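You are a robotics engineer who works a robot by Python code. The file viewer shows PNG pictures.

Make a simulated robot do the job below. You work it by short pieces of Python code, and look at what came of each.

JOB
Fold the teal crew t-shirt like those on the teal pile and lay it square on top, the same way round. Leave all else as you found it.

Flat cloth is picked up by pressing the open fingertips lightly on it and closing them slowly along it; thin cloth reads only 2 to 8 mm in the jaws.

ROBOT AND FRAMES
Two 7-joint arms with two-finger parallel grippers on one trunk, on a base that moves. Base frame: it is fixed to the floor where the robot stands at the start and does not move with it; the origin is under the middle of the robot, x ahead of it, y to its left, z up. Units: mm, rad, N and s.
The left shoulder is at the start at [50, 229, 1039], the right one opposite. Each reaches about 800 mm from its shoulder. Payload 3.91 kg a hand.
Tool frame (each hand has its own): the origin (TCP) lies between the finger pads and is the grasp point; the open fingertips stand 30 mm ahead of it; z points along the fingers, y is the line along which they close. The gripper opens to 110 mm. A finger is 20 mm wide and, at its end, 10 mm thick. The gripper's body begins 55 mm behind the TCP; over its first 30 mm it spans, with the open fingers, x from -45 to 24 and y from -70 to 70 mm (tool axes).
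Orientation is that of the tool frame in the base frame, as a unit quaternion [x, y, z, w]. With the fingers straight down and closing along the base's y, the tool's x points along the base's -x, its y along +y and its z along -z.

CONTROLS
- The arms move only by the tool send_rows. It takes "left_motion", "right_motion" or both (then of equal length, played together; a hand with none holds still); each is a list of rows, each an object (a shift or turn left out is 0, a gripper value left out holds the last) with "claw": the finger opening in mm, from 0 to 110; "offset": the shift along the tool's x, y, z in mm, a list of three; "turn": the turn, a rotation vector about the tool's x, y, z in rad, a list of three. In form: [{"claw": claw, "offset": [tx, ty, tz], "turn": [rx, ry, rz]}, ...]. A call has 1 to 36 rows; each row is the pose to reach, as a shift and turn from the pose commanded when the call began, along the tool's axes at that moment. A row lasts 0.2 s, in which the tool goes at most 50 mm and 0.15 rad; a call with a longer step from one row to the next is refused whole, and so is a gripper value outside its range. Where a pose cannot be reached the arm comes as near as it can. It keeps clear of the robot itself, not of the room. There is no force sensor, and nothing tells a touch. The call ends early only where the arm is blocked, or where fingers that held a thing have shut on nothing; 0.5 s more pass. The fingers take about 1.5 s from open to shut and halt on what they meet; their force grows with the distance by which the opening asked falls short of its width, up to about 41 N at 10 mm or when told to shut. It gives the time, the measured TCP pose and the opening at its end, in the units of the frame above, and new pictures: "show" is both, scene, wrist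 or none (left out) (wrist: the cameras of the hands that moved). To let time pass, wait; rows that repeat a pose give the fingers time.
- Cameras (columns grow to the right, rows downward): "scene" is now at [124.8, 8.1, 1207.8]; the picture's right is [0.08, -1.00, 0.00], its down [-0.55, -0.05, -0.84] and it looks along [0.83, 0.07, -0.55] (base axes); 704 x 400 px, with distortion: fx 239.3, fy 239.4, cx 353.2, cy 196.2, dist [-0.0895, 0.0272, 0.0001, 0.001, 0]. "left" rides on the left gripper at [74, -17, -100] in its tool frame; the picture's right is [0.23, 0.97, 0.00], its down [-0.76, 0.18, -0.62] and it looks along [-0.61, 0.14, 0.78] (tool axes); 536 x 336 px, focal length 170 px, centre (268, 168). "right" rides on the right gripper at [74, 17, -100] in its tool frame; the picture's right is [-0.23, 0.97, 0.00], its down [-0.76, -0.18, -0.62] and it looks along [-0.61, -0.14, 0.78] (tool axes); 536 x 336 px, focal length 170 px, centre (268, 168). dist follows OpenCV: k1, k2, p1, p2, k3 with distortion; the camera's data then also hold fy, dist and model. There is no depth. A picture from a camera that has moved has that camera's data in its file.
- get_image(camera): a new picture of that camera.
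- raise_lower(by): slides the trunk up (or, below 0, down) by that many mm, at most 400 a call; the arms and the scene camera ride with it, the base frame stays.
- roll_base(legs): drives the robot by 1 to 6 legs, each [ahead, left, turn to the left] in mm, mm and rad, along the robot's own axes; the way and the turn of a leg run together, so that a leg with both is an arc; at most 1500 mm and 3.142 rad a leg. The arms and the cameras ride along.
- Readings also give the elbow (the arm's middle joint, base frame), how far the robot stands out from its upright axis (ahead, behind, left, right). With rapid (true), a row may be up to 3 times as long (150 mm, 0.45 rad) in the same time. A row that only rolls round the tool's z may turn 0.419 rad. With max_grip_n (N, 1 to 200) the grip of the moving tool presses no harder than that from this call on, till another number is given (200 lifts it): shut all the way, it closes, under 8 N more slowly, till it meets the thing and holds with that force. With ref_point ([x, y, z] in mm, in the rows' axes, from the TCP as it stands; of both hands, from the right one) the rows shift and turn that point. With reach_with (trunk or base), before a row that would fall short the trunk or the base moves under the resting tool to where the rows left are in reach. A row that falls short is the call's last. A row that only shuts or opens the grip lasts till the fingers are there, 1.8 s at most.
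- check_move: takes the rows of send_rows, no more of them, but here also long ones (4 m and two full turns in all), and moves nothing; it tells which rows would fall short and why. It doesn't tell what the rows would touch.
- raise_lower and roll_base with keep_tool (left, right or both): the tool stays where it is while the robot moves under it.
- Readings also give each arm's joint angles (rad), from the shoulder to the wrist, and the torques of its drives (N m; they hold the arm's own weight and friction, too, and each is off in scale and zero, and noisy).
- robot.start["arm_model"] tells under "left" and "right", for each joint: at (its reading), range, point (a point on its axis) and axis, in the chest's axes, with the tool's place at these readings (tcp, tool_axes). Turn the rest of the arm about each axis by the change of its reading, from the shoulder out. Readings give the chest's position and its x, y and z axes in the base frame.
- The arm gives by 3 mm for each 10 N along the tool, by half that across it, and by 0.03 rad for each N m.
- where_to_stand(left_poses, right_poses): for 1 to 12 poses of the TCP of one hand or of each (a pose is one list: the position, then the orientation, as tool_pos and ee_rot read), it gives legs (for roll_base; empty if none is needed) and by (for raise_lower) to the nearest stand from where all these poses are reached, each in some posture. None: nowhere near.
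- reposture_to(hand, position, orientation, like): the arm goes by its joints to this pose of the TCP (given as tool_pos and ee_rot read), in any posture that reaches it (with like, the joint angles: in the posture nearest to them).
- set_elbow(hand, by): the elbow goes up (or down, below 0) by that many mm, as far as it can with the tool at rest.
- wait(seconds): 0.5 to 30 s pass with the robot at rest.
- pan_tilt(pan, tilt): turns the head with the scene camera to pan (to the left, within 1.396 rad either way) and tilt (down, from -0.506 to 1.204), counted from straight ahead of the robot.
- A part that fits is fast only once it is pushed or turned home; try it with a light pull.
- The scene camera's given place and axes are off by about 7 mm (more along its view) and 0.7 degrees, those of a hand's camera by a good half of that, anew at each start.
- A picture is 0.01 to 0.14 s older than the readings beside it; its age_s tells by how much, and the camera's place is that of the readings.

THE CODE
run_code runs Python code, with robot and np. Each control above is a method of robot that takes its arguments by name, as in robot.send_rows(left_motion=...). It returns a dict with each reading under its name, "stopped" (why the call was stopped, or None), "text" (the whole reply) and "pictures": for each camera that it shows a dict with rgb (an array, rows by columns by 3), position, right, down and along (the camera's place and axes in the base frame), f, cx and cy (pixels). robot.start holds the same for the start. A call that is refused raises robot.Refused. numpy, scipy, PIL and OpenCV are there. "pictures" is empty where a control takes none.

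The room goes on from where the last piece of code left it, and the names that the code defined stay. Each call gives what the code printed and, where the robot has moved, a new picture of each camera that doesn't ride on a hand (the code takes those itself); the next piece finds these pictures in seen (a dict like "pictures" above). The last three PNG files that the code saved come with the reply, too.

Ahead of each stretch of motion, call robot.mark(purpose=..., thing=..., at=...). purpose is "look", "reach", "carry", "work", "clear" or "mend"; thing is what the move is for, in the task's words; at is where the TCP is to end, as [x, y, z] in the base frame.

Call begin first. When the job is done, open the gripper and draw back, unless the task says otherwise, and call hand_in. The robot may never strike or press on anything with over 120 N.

Request:
begin()

```text
The code runs in /workdir/runs/start0.
time_s: 0.0
left_tool_pos: [341.2, 88.7, 1031.0]
left_ee_rot: [0.002, 1.0, -0.003, 0.003]
left_opening: 110.0
left_joint angles: [2.093, 0.578, -1.529, 1.974, -1.042, 1.684, -1.705]
left_joint torques: [9.74, -0.23, 4.19, -2.1, -0.01, -0.07, 0.06]
left_elbow: [284.0, 380.9, 1174.8]
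right_tool_pos: [375.3, -180.5, 1023.4]
right_ee_rot: [0.002, 1.0, -0.004, 0.002]
right_opening: 110.0
right_joint angles: [2.161, 0.822, -1.689, 1.965, -1.086, 1.714, -1.984]
right_joint torques: [11.48, -1.82, 6.12, -1.98, 0.07, 0.07, 0.07]
right_elbow: [239.0, -442.2, 1162.9]
trunk travel left (down, up): [-259.0, 244.0]
robot x, y, heading: [-0.7, 1.1, -0.001]
stands out: [420.0, 300.0, 440.0, 500.0]
chest position: [0.0, 0.0, 1039.4]
chest axes: [[1.0, 0.0, 0.0], [0.0, 1.0, 0.0], [0.0, 0.0, 1.0]]
head pan, tilt: [0.086, 0.579]
at 0 s; pictures: scene
```

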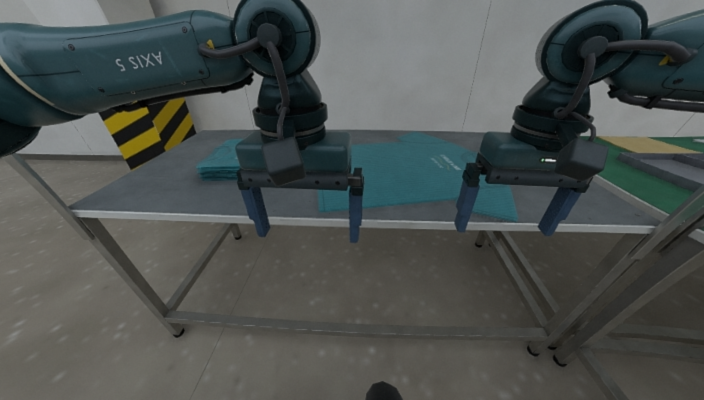

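```python
import numpy as np, cv2, json
from PIL import Image
print(robot.start.keys())
for k,v in robot.start.items():
    if k not in('pictures','text'): print(k, v)
pics={}
for c in ['scene','left','right']:
    r=robot.get_image(camera=c)
    p=r['pictures'][c]
    pics[c]=p
    print(c,{k:v for k,v in p.items() if k!='rgb'})
    im=Image.fromarray(p['rgb']); im=im.resize((im.width*2,im.height*2),Image.LANCZOS); im.save(f'{c}0.png')
```

```text
dict_keys(['stopped', 'text', 'time_s', 'left_tool_pos', 'left_ee_rot', 'left_opening', 'left_joint angles', 'left_joint torques', 'left_elbow', 'right_tool_pos', 'right_ee_rot', 'right_opening', 'right_joint angles', 'right_joint torques', 'right_elbow', 'trunk travel left (down, up)', 'robot x, y, heading', 'stands out', 'chest position', 'chest axes', 'head pan, tilt', 'pictures', 'arm_model'])
stopped None
time_s 0.0
left_tool_pos [341.2, 88.7, 1031.0]
left_ee_rot [0.002, 1.0, -0.003, 0.003]
left_opening 110.0
left_joint angles [2.093, 0.578, -1.529, 1.974, -1.042, 1.684, -1.705]
left_joint torques [9.74, -0.23, 4.19, -2.1, -0.01, -0.07, 0.06]
left_elbow [284.0, 380.9, 1174.8]
right_tool_pos [375.3, -180.5, 1023.4]
right_ee_rot [0.002, 1.0, -0.004, 0.002]
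right_opening 110.0
right_joint angles [2.161, 0.822, -1.689, 1.965, -1.086, 1.714, -1.984]
right_joint torques [11.48, -1.82, 6.12, -1.98, 0.07, 0.07, 0.07]
right_elbow [239.0, -442.2, 1162.9]
trunk travel left (down, up) [-259.0, 244.0]
robot x, y, heading [-0.7, 1.1, -0.001]
stands out [420.0, 300.0, 440.0, 500.0]
chest position [0.0, 0.0, 1039.4]
chest axes [[1.0, 0.0, 0.0], [0.0, 1.0, 0.0], [0.0, 0.0, 1.0]]
head pan, tilt [0.086, 0.579]
arm_model {'left': {'at': [2.09195, 0.57735, -1.52821, 1.97449, -1.04161, 1.68477, -1.70571], 'range': [[-1.15192, 2.96706], [-0.40143, 2.56563], [-2.56563, 2.56563], [0.03491, 2.51327], [-2.86234, 2.86234], [-2.00713, 2.00713], [-3.00197, 3.00197]], 'point': [[50.0, 164.6, 0.0], [50.0, 229.0, 0.0], [117.6, 279.8, 38.8], [284.3, 381.5, 135.5], [313.7, 290.5, 157.1], [340.2, 89.7, 181.6], [340.5, 89.4, 126.6]], 'axis': [[0.0, -1.0, 0.0], [-0.4979, 0.0, 0.8672], [-0.7266, -0.5459, -0.4172], [0.5177, -0.0357, -0.8548], [-0.13, 0.9843, -0.1198], [0.9913, 0.1314, 0.0043], [-0.005, 0.0055, 1.0]], 'slides': [False, False, False, False, False, False, False], 'tcp': [341.1, 88.6, -8.4], 'tool_axes': [[-1.0, 0.0031, -0.005], [0.0031, 1.0, -0.0055], [0.005, -0.0055, -1.0]]}, 'right': {'at': [2.16089, 0.8217, -1.68983, 1.96576, -1.08629, 1.71374, -1.98496], 'range': [[-1.15192, 2.96706], [-0.40143, 2.56563], [-2.56563, 2.56563], [0.03491, 2.51327], [-2.86234, 2.86234], [-2.00713, 2.00713], [-3.00197, 3.00197]], 'point': [[50.0, -164.6, 0.0], [50.0, -229.0, 0.0], [102.6, -297.1, 35.2], [238.8, -442.5, 123.6], [292.9, -363.8, 146.0], [374.7, -179.0, 173.9], [374.9, -179.5, 118.9]], 'axis': [[0.0, -1.0, 0.0], [0.5564, 0.0, -0.8309], [0.5658, -0.7323, 0.3789], [-0.4803, 0.0808, 0.8734], [0.4008, 0.9059, 0.1366], [-0.9141, 0.4055, -0.0068], [0.0038,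 -0.0081, -1.0]], 'slides': [False, False, False, False, False, False, False], 'tcp': [375.4, -180.6, -16.1], 'tool_axes': [[-1.0, 0.0034, -0.0039], [0.0034, 1.0, -0.0081], [0.0038, -0.0081, -1.0]]}}
scene {'position': array([ 124.8,    8.1, 1207.8]), 'right': array([ 0.0847, -0.9964,  0.    ]), 'down': array([-0.5458, -0.0464, -0.8367]), 'along': array([ 0.8336,  0.0709, -0.5477]), 'f': 239.3, 'cx': 353.2, 'cy': 196.2, 'fy': 239.4, 'dist': array([-0.0895,  0.0272,  0.0001,  0.001 ,  0.    ]), 'model': 'radial', 'age_s': 0.105}
left {'position': array([ 266.9,   71.9, 1131.8]), 'right': array([-0.2252,  0.9743, -0.0068]), 'down': array([0.7589, 0.1798, 0.6259]), 'along': array([ 0.611 ,  0.1359, -0.7798]), 'f': 169.7, 'cx': 268.0, 'cy': 168.0, 'age_s': 0.089}
right {'position': array([ 302.5, -160.3, 1123.4]), 'right': array([ 0.2294,  0.9733, -0.0072]), 'down': array([ 0.7589, -0.1743,  0.6275]), 'along': array([ 0.6094, -0.1495, -0.7786]), 'f': 169.7, 'cx': 268.0, 'cy': 168.0, 'age_s': 0.105}
at 0 s; pictures: scene0.png, left0.png, right0.png
```

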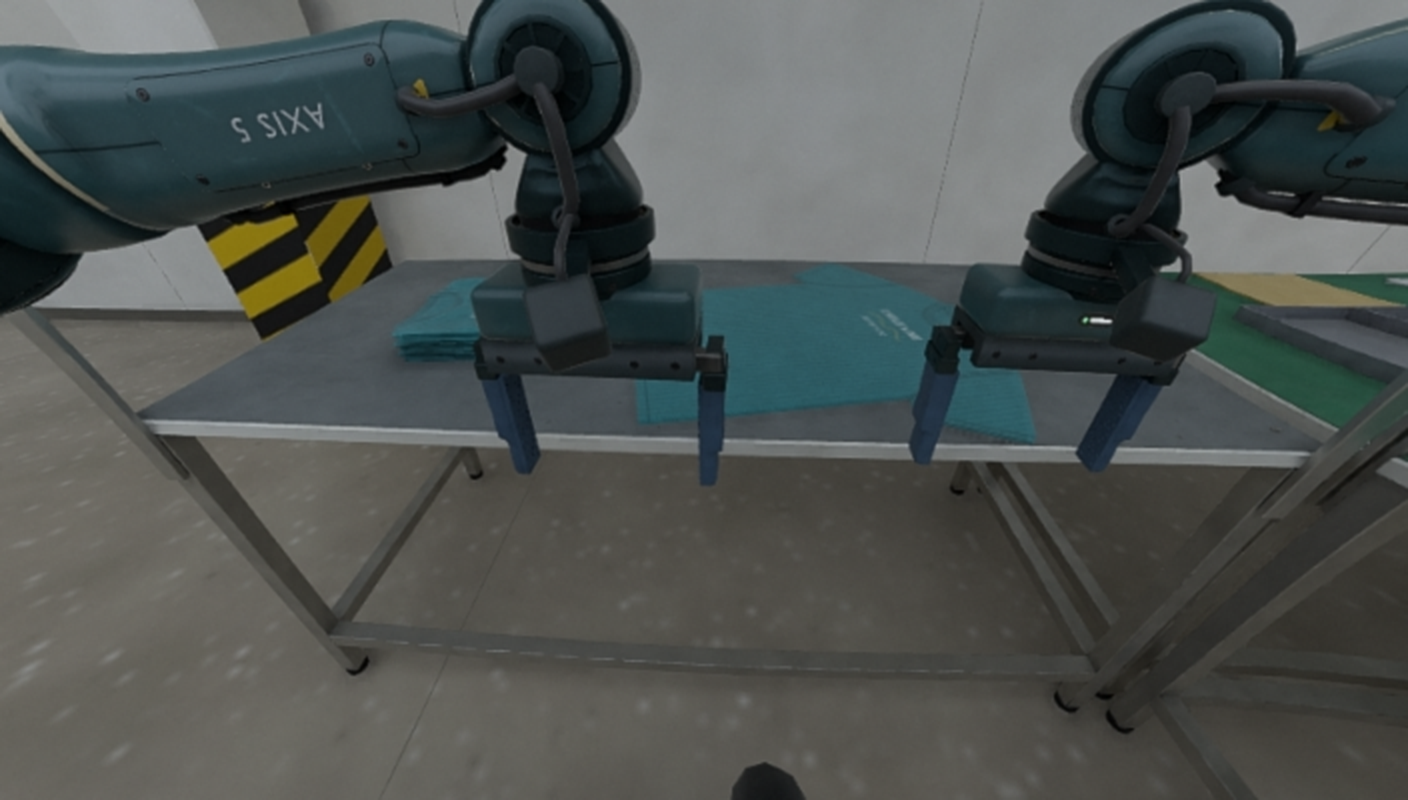

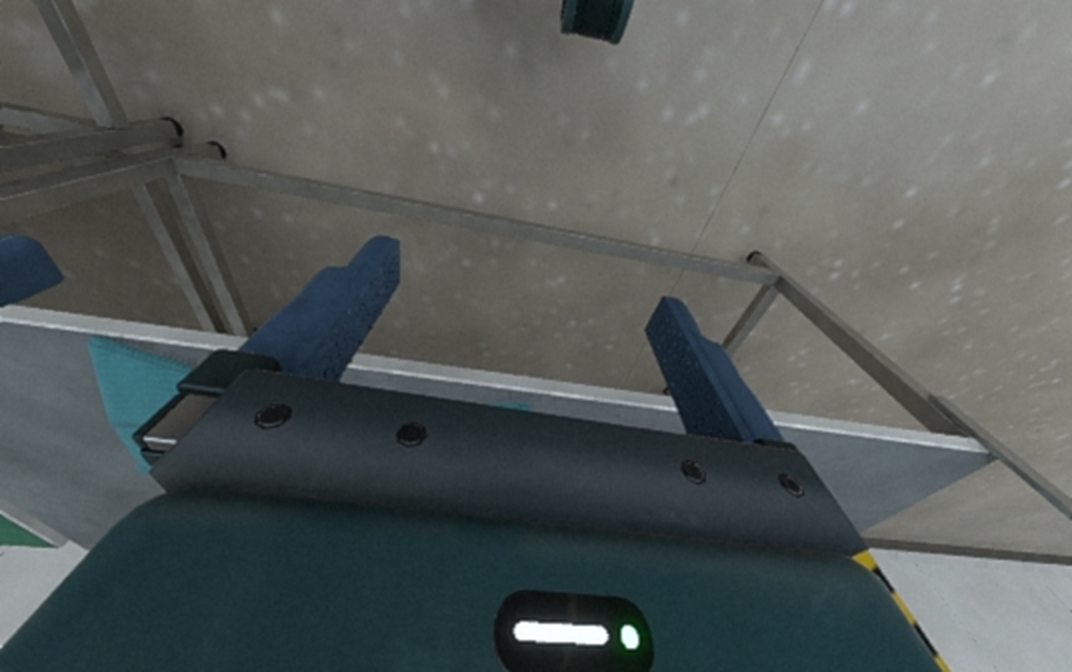

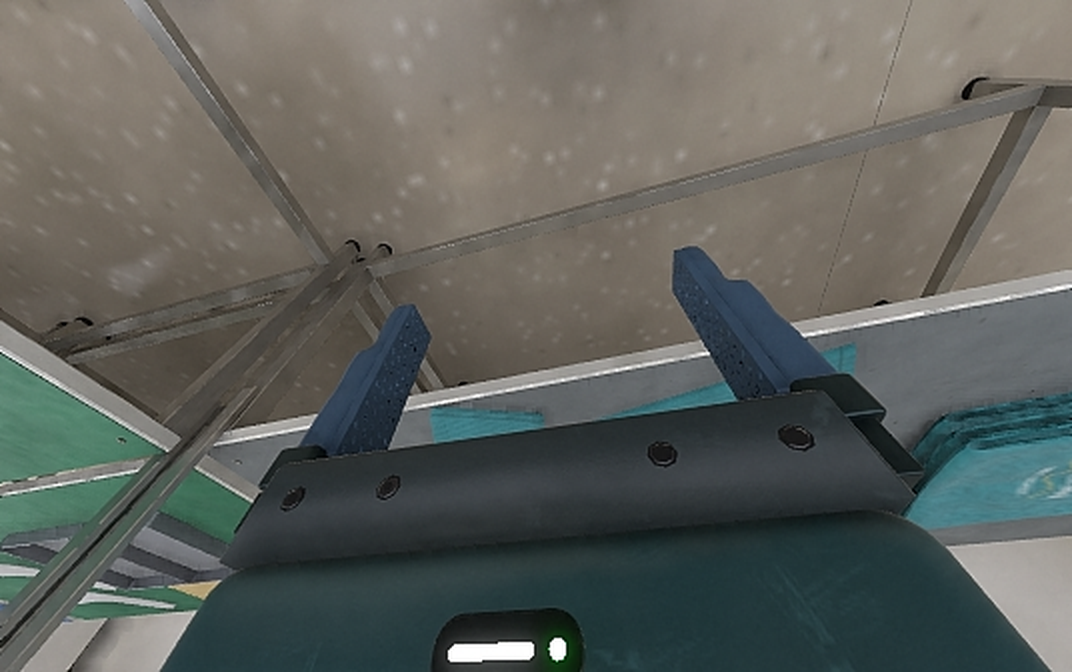

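```python
from scipy.spatial.transform import Rotation as Rot
def ray(p,u,v):
    K=np.array([[p['f'],0,p['cx']],[0,p.get('fy',p['f']),p['cy']],[0,0,1.]])
    d=np.array(p.get('dist',np.zeros(5)),float)
    xy=cv2.undistortPointsIter(np.array([[[u,v]]],float),K,d,None,None,(cv2.TERM_CRITERIA_COUNT|cv2.TERM_CRITERIA_EPS,100,1e-9))[0,0]
    r=xy[0]*np.array(p['right'])+xy[1]*np.array(p['down'])+np.array(p['along'])
    return np.array(p['position'],float), r/np.linalg.norm(r)
def onz(p,u,v,z):
    o,r=ray(p,u,v); return o+r*(z-o[2])/r[2]
def tri(obs):
    A=np.zeros((3,3));b=np.zeros(3);rs=[]
    for p,u,v in obs:
        o,r=ray(p,u,v);M=np.eye(3)-np.outer(r,r);A+=M;b+=M@o;rs.append((o,M))
    X=np.linalg.solve(A,b)
    return X,[round(float(np.linalg.norm(M@(X-o))),1) for o,M in rs]
def proj(p,X):
    X=np.asarray(X,float)-np.array(p['position'])
    x=X@np.array(p['right']);y=X@np.array(p['down']);z=X@np.array(p['along'])
    z=np.where(z<1,np.nan,z)
    x=x/z;y=y/z
    k1,k2,p1,p2,k3=p.get('dist',np.zeros(5))
    r2=x*x+y*y;k=1+k1*r2+k2*r2**2+k3*r2**3
    xd=x*k+2*p1*x*y+p2*(r2+2*x*x);yd=y*k+p1*(r2+2*y*y)+2*p2*x*y
    return np.stack([p['f']*xd+p['cx'],p.get('fy',p['f'])*yd+p['cy']],-1)
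def topdown(p,z,xr,yr,s=1.0,name=None,grid=100,gain=1.0):
    xs=np.arange(xr[1],xr[0],-1/s);ys=np.arange(yr[1],yr[0],-1/s)
    Y,X=np.meshgrid(ys,xs)
    uv=np.nan_to_num(proj(p,np.stack([X,Y,np.full_like(X,z)],-1)),nan=-10).astype(np.float32)
    im=cv2.remap(p['rgb'],uv[...,0],uv[...,1],cv2.INTER_CUBIC)
    im=np.clip(im.astype(float)*gain,0,255).astype(np.uint8)
    if grid:
        for x in np.arange(np.ceil(xr[0]/grid)*grid,xr[1],grid):
            r=int(round((xr[1]-x)*s)); cv2.putText(im,str(int(x)),(2,r-2),0,0.4,(255,255,0),1)
            for y in np.arange(np.ceil(yr[0]/grid)*grid,yr[1],grid):
                c=int(round((yr[1]-y)*s)); cv2.drawMarker(im,(c,r),(255,255,0),cv2.MARKER_CROSS,7,1)
        for y in np.arange(np.ceil(yr[0]/grid)*grid,yr[1],grid):
            c=int(round((yr[1]-y)*s)); cv2.putText(im,str(int(y)),(c+2,12),0,0.4,(255,255,0),1)
    if name: Image.fromarray(im).save(name)
    return im
def crop(p,box,s,name,gain=1.0):
    a=np.clip(p['rgb'].astype(float)*gain,0,255).astype(np.uint8)
    im=Image.fromarray(a).crop(box); im=im.resize((int(im.width*s),int(im.height*s)),Image.BICUBIC); im.save(name)
S,L,R=pics['scene'],pics['left'],pics['right']
print(tri([(S,517,220.5),(L,45.5,168.5),(R,215.5,204)]))
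print(tri([(S,319,211),(R,428,172.5)]))
print(tri([(S,70,208),(L,495,226)]))
print('feet',onz(S,178,336,0),onz(S,533,355,0),onz(L,377,128,0), onz(S,237,239,0),onz(S,478,247,0))
crop(S,(180,110,540,240),4,'a.png',1.4)
```

```text
(array([ 631.97945725, -386.00991047,  821.85525501]), [3.9, 1.1, 3.3])
(array([642.42181552, 146.64285329, 814.10721953]), [0.3, 0.3])
(array([570.39249654, 871.04692253, 826.94965899]), [1.4, 1.4])
feet [606.868331   936.67183435   0.        ] [ 669.15680316 -797.90445035    0.        ] [616.11179202 945.71102773   0.        ] [1316.29519543  970.31644379    0.        ] [1382.49269662 -773.30560354    0.        ]
at 0 s; pictures: a.png
```

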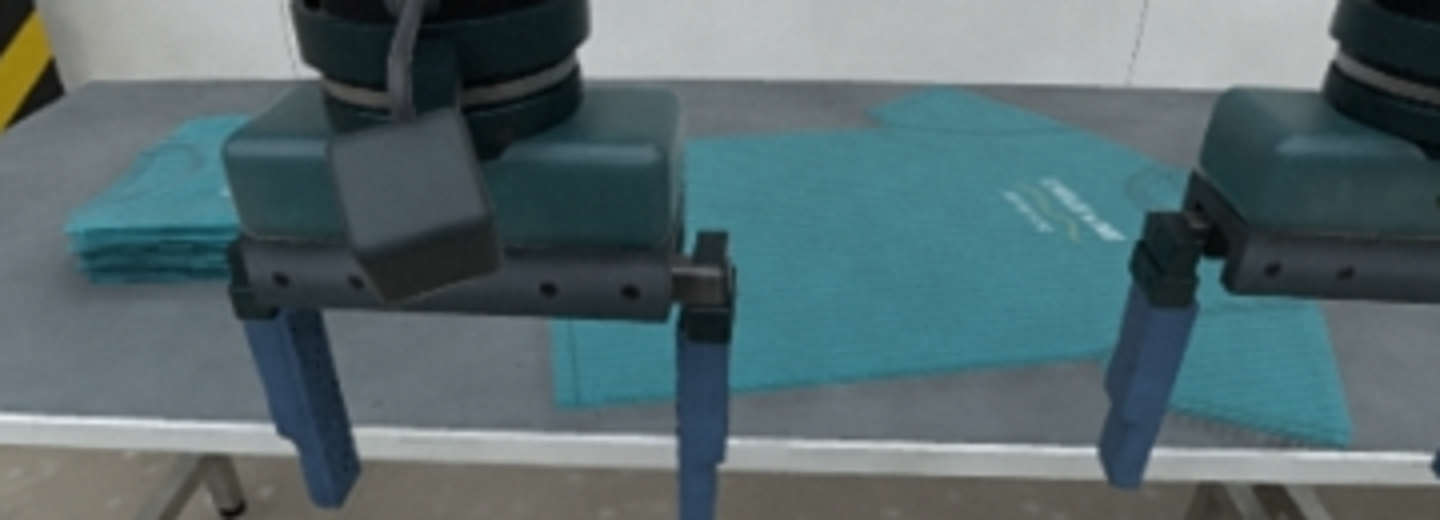

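```python
topdown(S,820,(500,1500),(-900,1000),0.75,'td.png',gain=1.4)
crop(R,(400,150,536,290),6,'b.png',1.2)
for uv in [(70,208),(660,226),(203,130.5),(590,134)]: print(onz(S,*uv,820))
```

```text
[580.5275502  889.95250004 820.        ]
[ 640.69593595 -759.58638354  820.        ]
[1299.22404974  933.46782429  820.        ]
[ 1449.21280113 -1187.63645873   820.        ]
at 0 s; pictures: td.png, b.png
```

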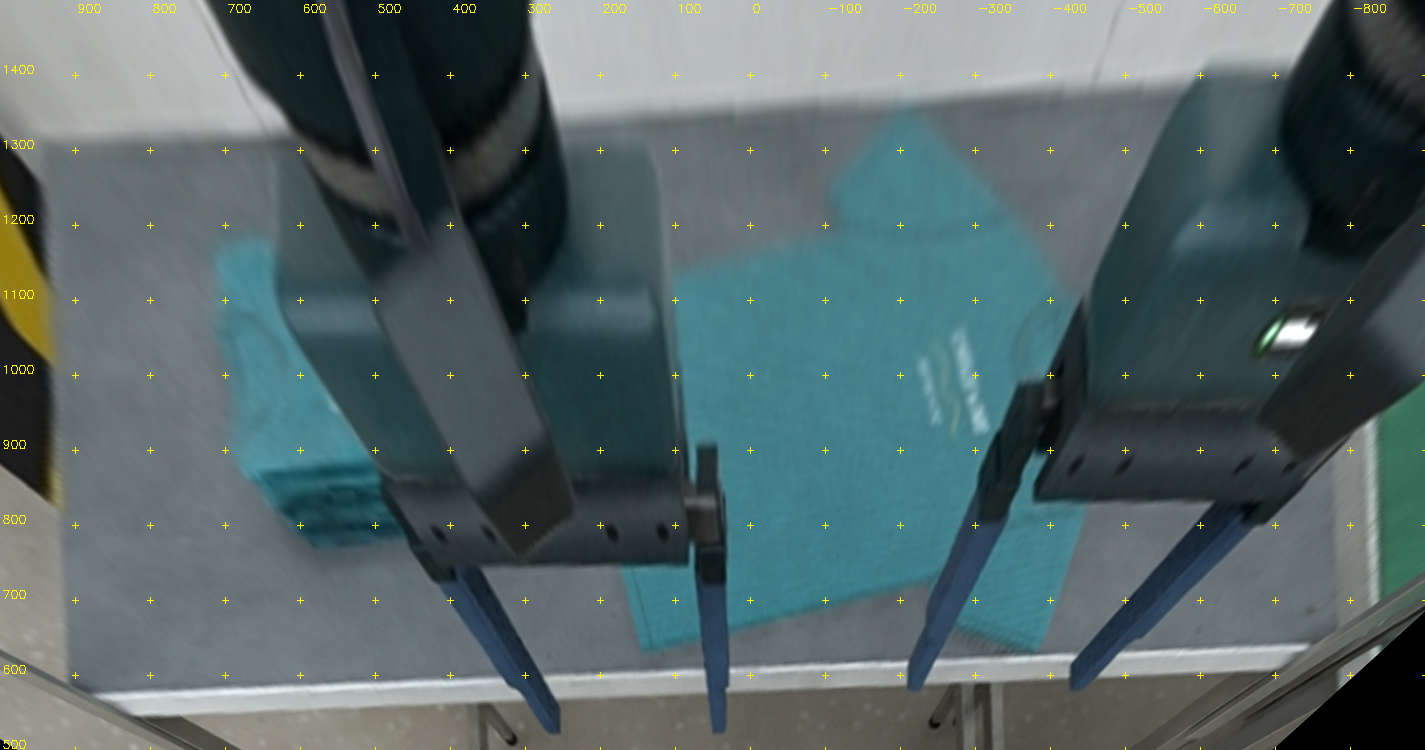

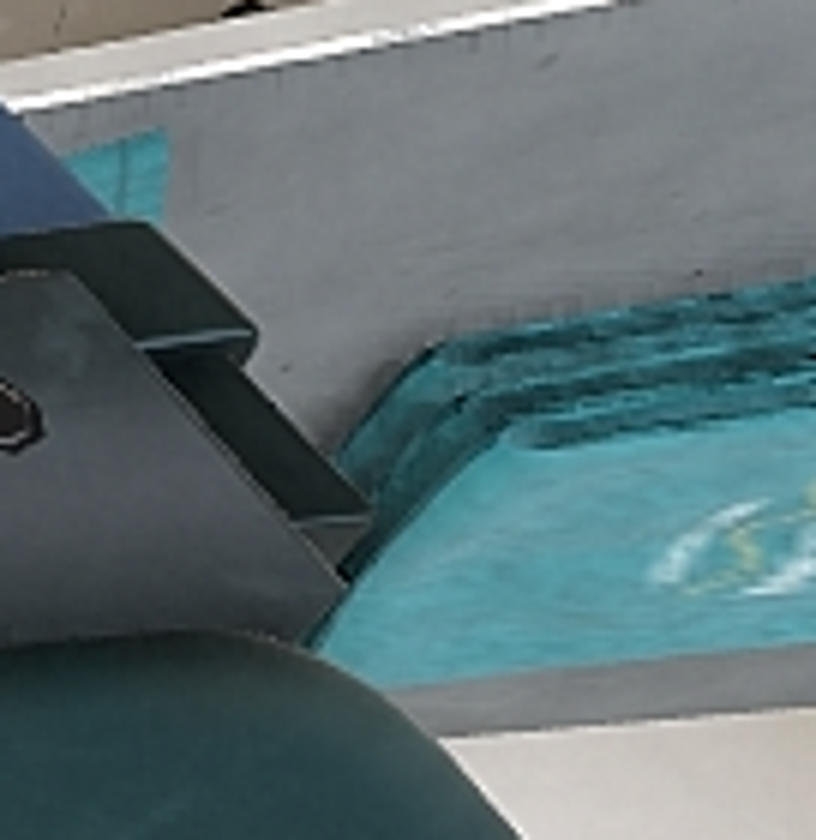

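```python
from scipy.spatial.transform import Slerp
ST=dict(robot.start)
CMD={}
def sync(r=None,hands=('left','right')):
    r=r or ST
    for h in hands:
        CMD[h]=[np.array(r[h+'_tool_pos'],float),Rot.from_quat(r[h+'_ee_rot']),CMD[h][2] if h in CMD else 110.]
sync()
DOWN=Rot.from_quat([0,1,0,0])
def ori(yaw=0,tilt=0,tdir=0):
    """fingers down, turned by yaw (deg) about base z, then fingertips swung by tilt (deg) toward azimuth tdir"""
    a=np.radians(tdir); ax=np.array([np.sin(a),-np.cos(a),0])
    return Rot.from_rotvec(ax*np.radians(tilt))*Rot.from_euler('z',yaw,degrees=True)*DOWN
def torows(h,poses):
    p0,R0,_=CMD[h]
    return [dict(offset=[float(v) for v in R0.inv().apply(p-p0)],turn=[float(v) for v in (R0.inv()*Rr).as_rotvec()],claw=float(c)) for p,Rr,c in poses]
def seg(a,b,n,ease=False):
    out=[];sl=Slerp([0,1],Rot.concatenate([a[1],b[1]]))
    for i in range(1,n+1):
        t=i/n
        if ease: t=0.5*t+0.5*(0.5-0.5*np.cos(np.pi*t))
        out.append([np.asarray(a[0])*(1-t)+np.asarray(b[0])*t,sl(t),a[2]*(1-t)+b[2]*t])
    return out
def nsteps(a,b,v=40,w=0.12):
    return max(1,int(np.ceil(max(np.linalg.norm(np.asarray(a[0])-np.asarray(b[0]))/v,(a[1].inv()*b[1]).magnitude()/w))))
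def P(p,Rr,c): return [np.array(p,float),Rr,float(c)]
def paths(wps,v=40,w=0.12):
    """wps: dict hand -> list of poses (equal length)"""
    out={h:[] for h in wps};cur={h:CMD[h] for h in wps}
    for i in range(len(next(iter(wps.values())))):
        n=max(nsteps(cur[h],wps[h][i],v,w) for h in wps)
        for h in wps:
            out[h]+=seg(cur[h],wps[h][i],n);cur[h]=wps[h][i]
    return out
def brief(r):
    for k in ['stopped','time_s','left_tool_pos','left_ee_rot','left_opening','left_joint angles','left_elbow','right_tool_pos','right_ee_rot','right_opening','right_joint angles','right_elbow','robot x, y, heading','chest position','stands out']:
        if k in r: print(k,r[k])
def play(ps,show=None,quiet=False,**kw):
    global ST
    n=len(next(iter(ps.values())));i=0
    while i<n:
        j=min(n,i+36)
        args={h+'_motion':torows(h,ps[h][i:j]) for h in ps}
        if show and j==n: args['show']=show
        r=robot.send_rows(**args,**kw);ST=r
        if r['stopped']:
            print('STOPPED',r['stopped']);print(r['text']);sync(r,ps.keys());return r
        for h in ps: CMD[h]=list(ps[h][j-1])
        i=j
    if not quiet: brief(r)
    return r
def check(ps):
    r=robot.check_move(**{h+'_motion':torows(h,ps[h]) for h in ps});print(r['text']);return r
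def snap(c):
    return robot.get_image(camera=c)['pictures'][c]
ps=paths({'left':[P([290,430,1040],ori(0),110)],'right':[P([290,-430,1040],ori(0),110)]})
check(ps)
print(onz(S,60,160,0), onz(S,130,168,0))
```

```text
left hand would fall short: row 8, 9 (row 8: joint 1, 6 at its end (1 is at the shoulder); short by 8.0 mm and 0.0 rad; another posture of the arm reaches the last pose; with reach_with the robot looks for a place from which the rows are in reach)
right hand would fall short: row 8, 9 (row 8: joint 1, 6 at its end (1 is at the shoulder); short by 10.0 mm and 0.0 rad; another posture of the arm reaches the last pose; with reach_with the robot looks for a place from which the rows are in reach)
[2508.78908688 4129.61619185    0.        ] [2358.47021904 2934.69022743    0.        ]
at 0 s; pictures: scene
```

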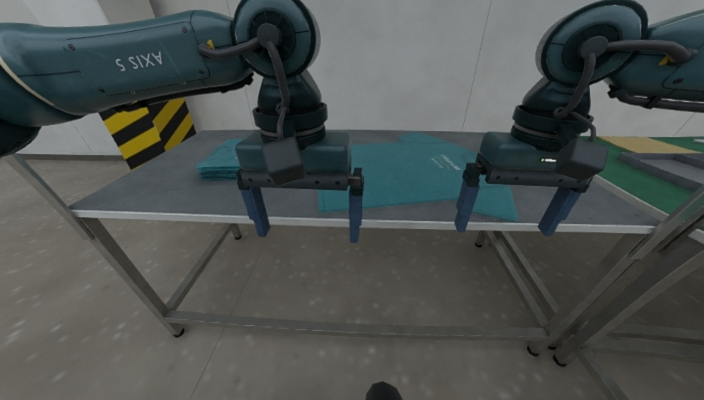

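```python
AM=robot.start['arm_model']
def fk(h,q):
    m=AM[h];T=np.eye(4);pts=[]
    for i in range(7):
        p=np.array(m['point'][i]);a=np.array(m['axis'][i]);a=a/np.linalg.norm(a)
        pts.append(T[:3,:3]@p+T[:3,3])
        Rm=Rot.from_rotvec(a*(q[i]-m['at'][i])).as_matrix()
        M=np.eye(4);M[:3,:3]=Rm;M[:3,3]=p-Rm@p;T=T@M
    return T[:3,:3]@np.array(m['tcp'])+T[:3,3],Rot.from_matrix(T[:3,:3]@np.array(m['tool_axes']).T),pts
for h in AM:
    pt=np.array(AM[h]['point']);print(h,np.linalg.norm(pt[3]-pt[1]),np.linalg.norm(pt[5]-pt[3]),np.linalg.norm(np.array(AM[h]['tcp'])-pt[5]))
for x,y,z,yaw in [(330,430,960,0),(330,430,960,30),(300,480,950,0),(350,450,1000,0)]:
    print(x,y,z,yaw)
    check(paths({'left':[P([x,y,z],ori(yaw),110)],'right':[P([x,-y,z],ori(-yaw),110)]}))
```

```text
left 310.6653987813899 300.6613709807098 190.0053157151136
right 310.6519756898385 300.71772478522115 190.00802614626573
330 430 960 0
every row is in reach
330 430 960 30
every row is in reach
300 480 950 0
every row is in reach
350 450 1000 0
every row is in reach
at 0 s; pictures: scene
```

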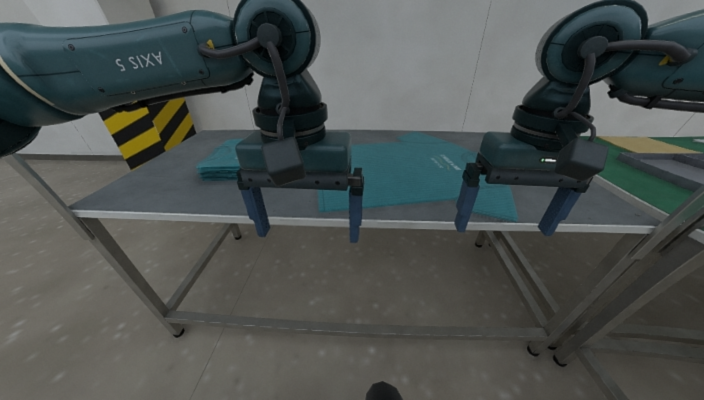

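```python
robot.mark(purpose='look',thing='teal crew t-shirt and teal pile',at=[330,430,1190])
r=play(paths({'left':[P([330,430,960],ori(0),80)],'right':[P([330,-430,960],ori(0),80)]}))
S1=snap('scene')
r=robot.raise_lower(by=230);ST=r;sync(r);brief(r)
S2=snap('scene')
crop(S1,(160,100,560,240),3.5,'a.png',1.4)
topdown(S2,820,(500,1500),(-900,1000),0.75,'td.png',gain=1.4)
```

```text
stopped None
time_s 2.5
left_tool_pos [329.2, 430.8, 960.0]
left_ee_rot [0.0, 1.0, 0.0, 0.0]
left_opening 79.6
left_joint angles [1.902, 1.571, -1.524, 2.007, -1.405, 1.913, -2.677]
left_elbow [67.9, 538.9, 1046.1]
right_tool_pos [330.3, -430.3, 959.4]
right_ee_rot [0.001, 1.0, -0.001, 0.0]
right_opening 80.0
right_joint angles [2.096, 1.567, -1.721, 2.005, -1.407, 1.909, -2.676]
right_elbow [70.0, -539.1, 1046.9]
robot x, y, heading [-0.7, 1.1, -0.001]
chest position [0.0, 0.0, 1039.1]
stands out [380.0, 300.0, 600.0, 600.0]
stopped None
time_s 5.7
left_tool_pos [329.8, 430.1, 1189.4]
left_ee_rot [0.0, 1.0, 0.001, 0.0]
left_opening 79.6
left_joint angles [1.922, 1.571, -1.546, 2.007, -1.407, 1.909, -2.676]
left_elbow [69.0, 538.8, 1276.2]
right_tool_pos [330.0, -430.2, 1189.4]
right_ee_rot [0.001, 1.0, -0.001, -0.001]
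right_opening 80.0
right_joint angles [2.1, 1.567, -1.724, 2.005, -1.407, 1.911, -2.674]
right_elbow [69.1, -539.1, 1277.0]
robot x, y, heading [-0.7, 1.1, -0.001]
chest position [0.1, 0.1, 1269.1]
stands out [380.0, 300.0, 600.0, 600.0]
at 6 s; pictures: scene, a.png, td.png
```

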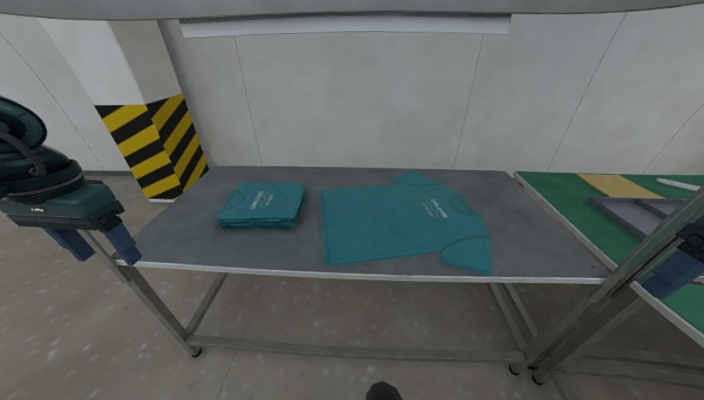

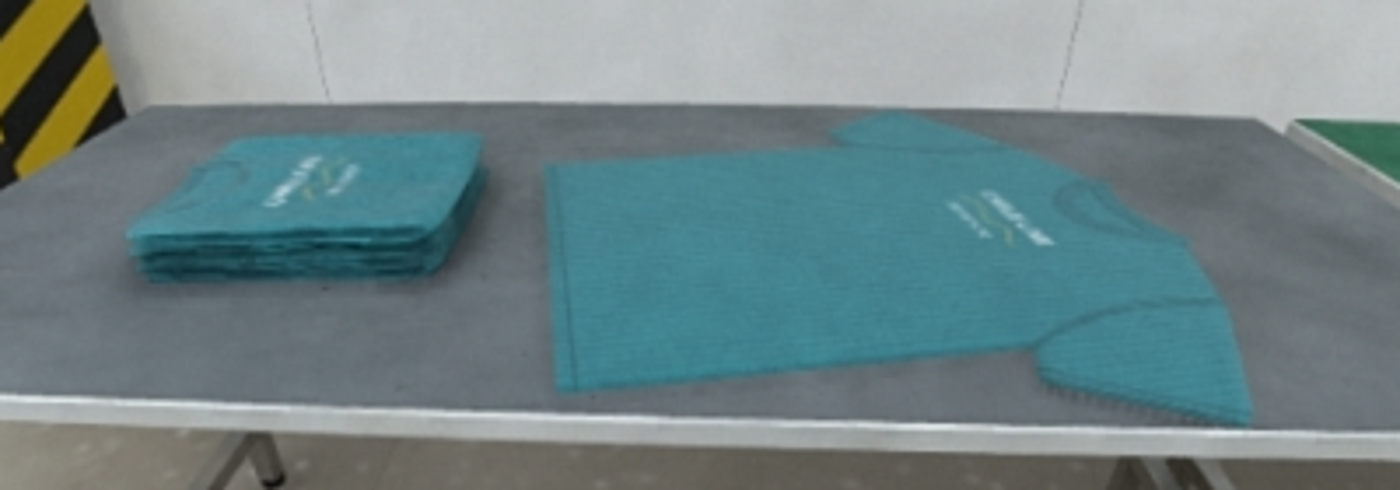

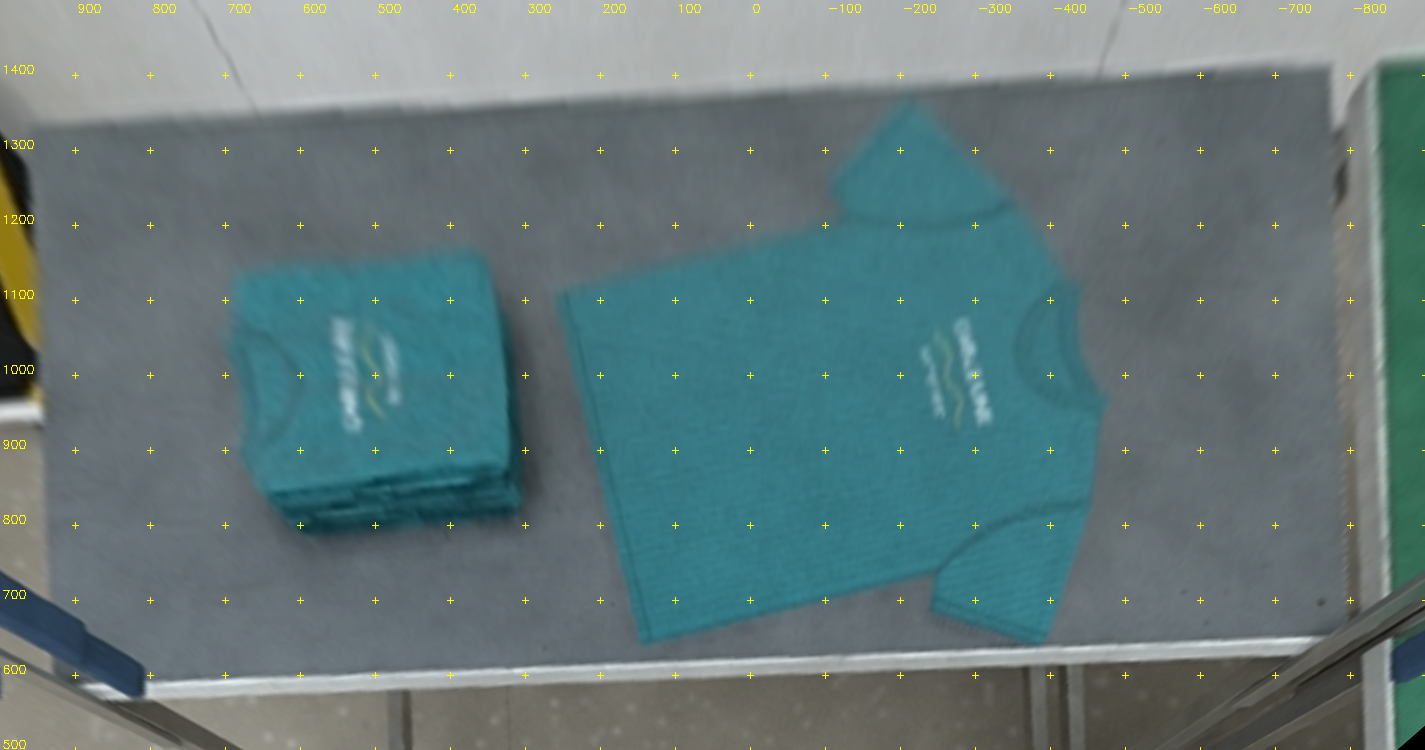

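```python
crop(S2,(200,160,340,250),9,'a.png',1.6)
crop(S1,(180,125,320,195),9,'b.png',1.6)
Image.fromarray(np.vstack([S1['rgb'],S2['rgb']])).resize((1408,1600),Image.LANCZOS).save('c.png')
print(S1['position'],S2['position'])
```

```text
[ 124.8    8.1 1207.5] [ 124.9    8.1 1437.4]
at 6 s; pictures: a.png, b.png, c.png
```

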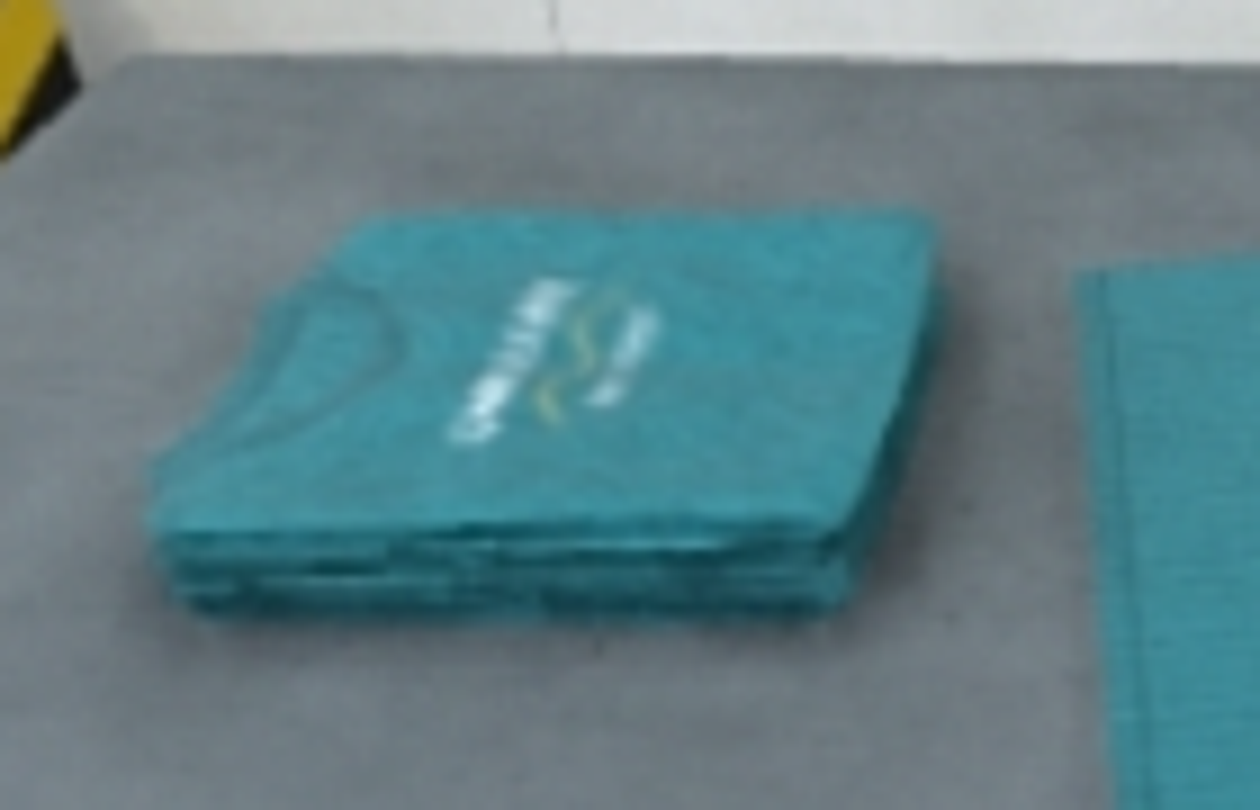

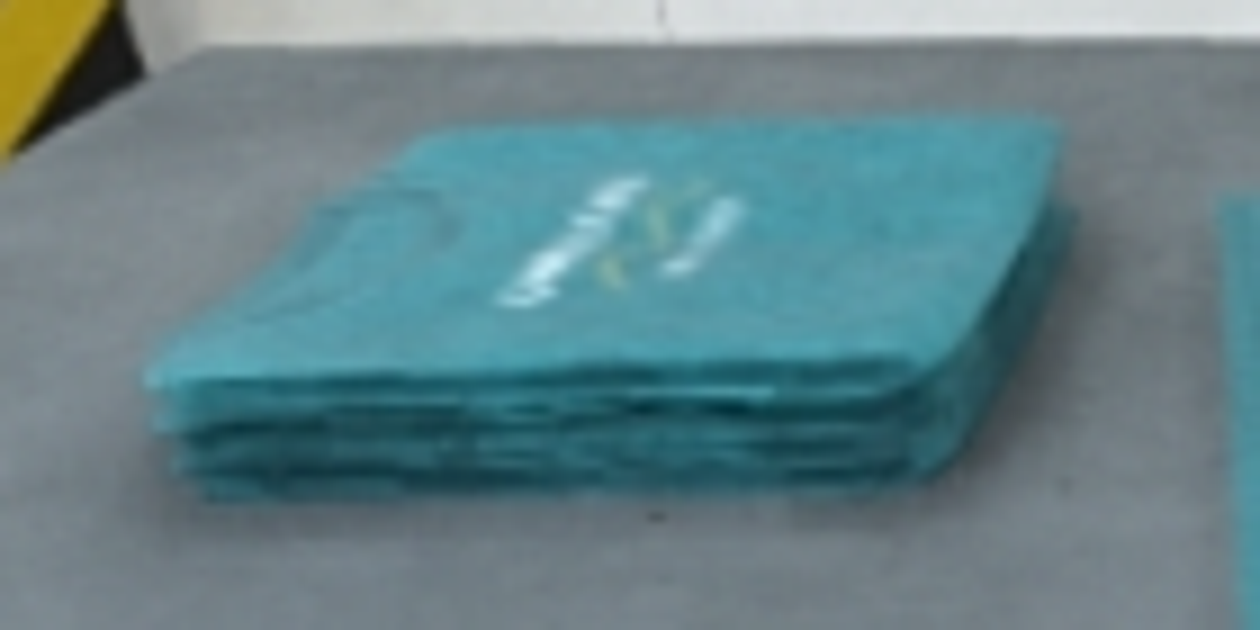

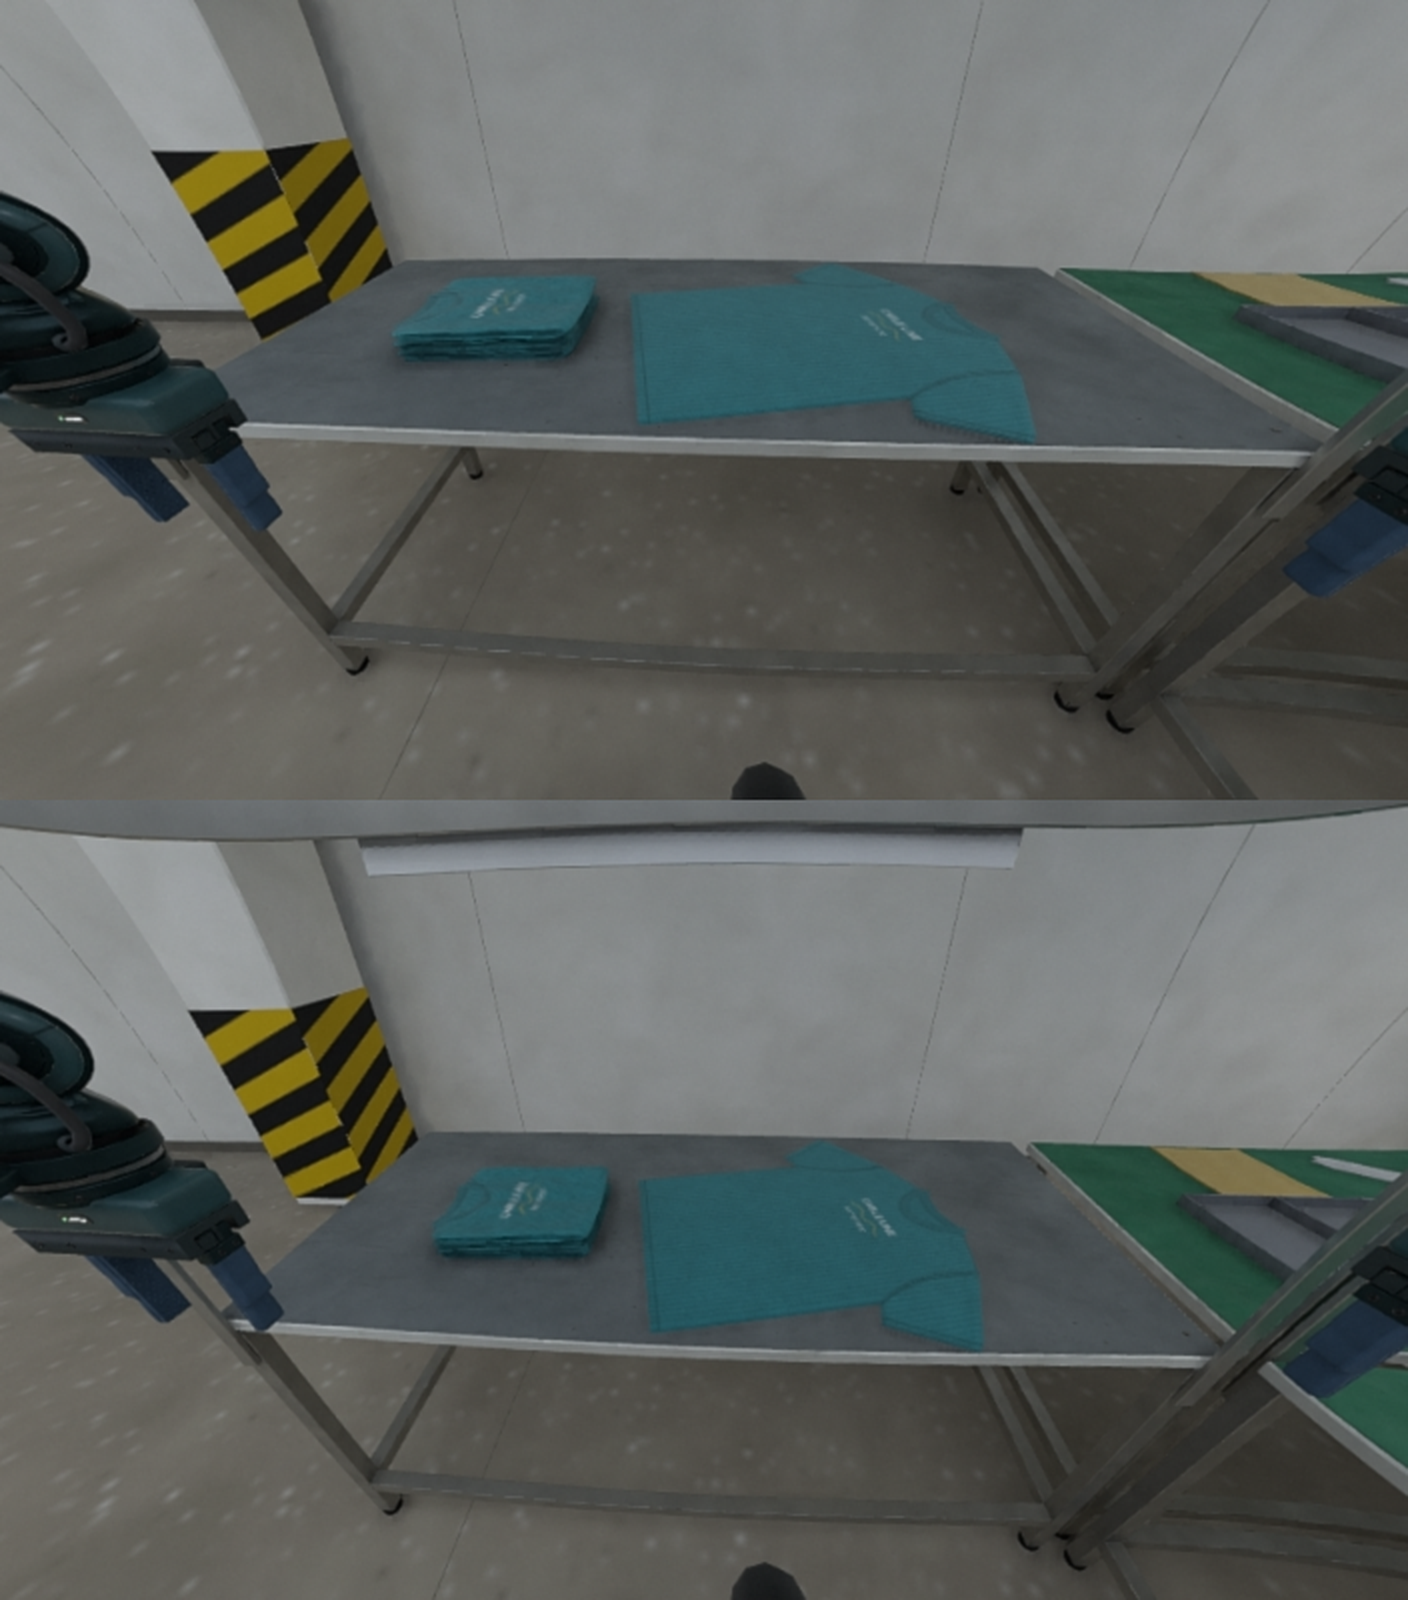

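```python
def c1(u,v): return (S1,180+u/9-0.5,125+v/9-0.5)
def c2(u,v): return (S2,200+u/9-0.5,160+v/9-0.5)
for n,a,b in [('near collar top',(145,378),(150,522)),('far collar top',(432,132),(375,215)),('far fold top',(1058,120),(930,212)),('near fold top',(930,365),(835,522)),('near collar bot',(205,500),(200,615)),('print a',(505,302),(452,437)),('print b',(645,178),(572,282)),('spot',(657,517),(598,648)),('tablecorner',(205,45),(133,57))]:
    print(n,tri([c1(*a),c2(*b)]))
def e1(u,v): return (S1,u/2-.25,v/2-.25)
def e2(u,v): return (S2,u/2-.25,(v-800)/2-.25)
for n,a,b in [('hem near',(640,423),(651,1332)),('hem far',(633,295),(640,1181)),('sleeve near',(1035,443),(983,1350)),('table fr',(1039,268),(1011,1142))]:
    print(n,tri([e1(*a),e2(*b)]))
robot.mark(purpose='look',thing='shelf over the table',at=[330,430,1190])
r=robot.pan_tilt(pan=0.0,tilt=0.15);ST=r
S3=r['pictures']['scene']
crop(S3,(0,0,704,400),2,'a.png',1.2)
```

```text
near collar top (array([814.53025179, 625.74729829, 849.41881695]), [1.4, 1.4])
far collar top (array([1081.41601474,  650.32654807,  852.72111548]), [2.7, 2.7])
far fold top (array([1112.23443876,  339.97776158,  851.67123202]), [0.1, 0.1])
near fold top (array([845.32346812, 312.91373094, 849.12980847]), [0.5, 0.5])
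near collar bot (array([815.57118495, 620.12673587, 794.12037037]), [1.5, 1.5])
print a (array([890.90751222, 513.4382532 , 849.52515883]), [0.1, 0.1])
print b (array([1022.1143465 ,  509.51986001,  853.48044798]), [2.1, 2.1])
spot (array([809.2030198 , 419.71903593, 797.97177229]), [0.6, 0.6])
tablecorner (array([1350.04897969,  975.63111036,  808.6626486 ]), [0.3, 0.3])
hem near (array([656.63704301, 148.25769948, 801.87413392]), [0.1, 0.1])
hem far (array([1133.07923017,  263.0121379 ,  801.35346817]), [0.5, 0.5])
sleeve near (array([ 665.84330608, -409.52129113,  793.24015912]), [0.4, 0.4])
table fr (array([1445.08585566, -797.49569884,  803.07245107]), [1.2, 1.2])
at 7 s; pictures: scene, a.png
```

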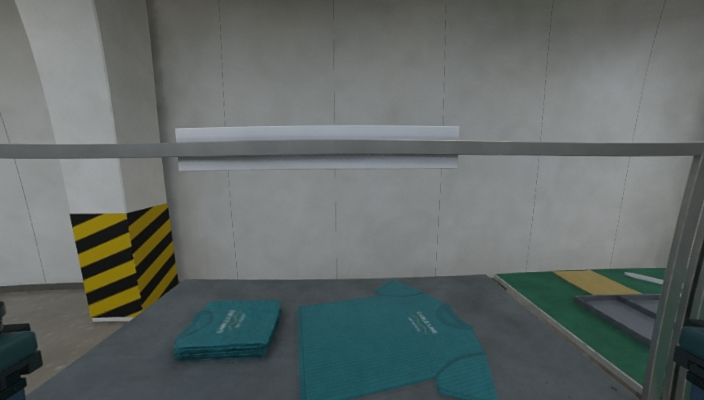

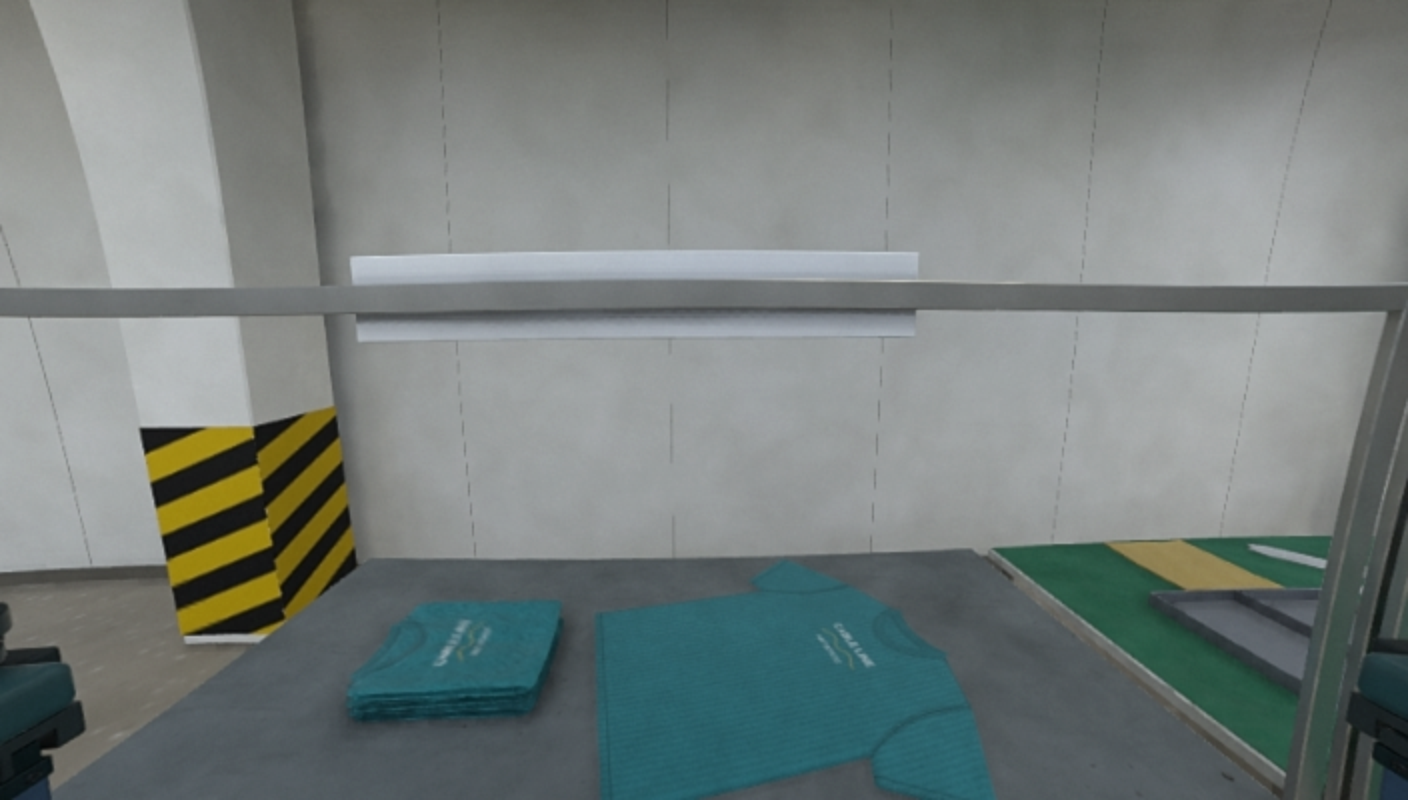

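```python
L2=snap('left');R2=snap('right')
crop(L2,(0,0,536,336),2,'a.png',1.2);crop(R2,(0,0,536,336),2,'b.png',1.2)
topdown(S2,800,(500,1500),(-900,1000),0.75,'td.png',gain=1.4)
print(S3['position'])
def onx(p,u,v,x):
    o,r=ray(p,u,v); return o+r*(x-o[0])/r[0]
print(onx(S3,330,155,630),onx(S3,330,140,630),onx(S3,179,170,650),onx(S3,457,168,680),onx(S3,457,126,680),onx(S3,693,156,660))
```

```text
[ 130.1    0.  1480.5]
[ 630.           48.17528546 1491.54938603] [ 630.           47.85656477 1522.07193184] [ 650.          394.70071896 1462.41011696] [ 680.         -240.57090476 1464.15848713] [ 680.         -235.72344432 1559.40511127] [ 660.         -785.4691563  1495.25840676]
at 7 s; pictures: a.png, b.png, td.png
```

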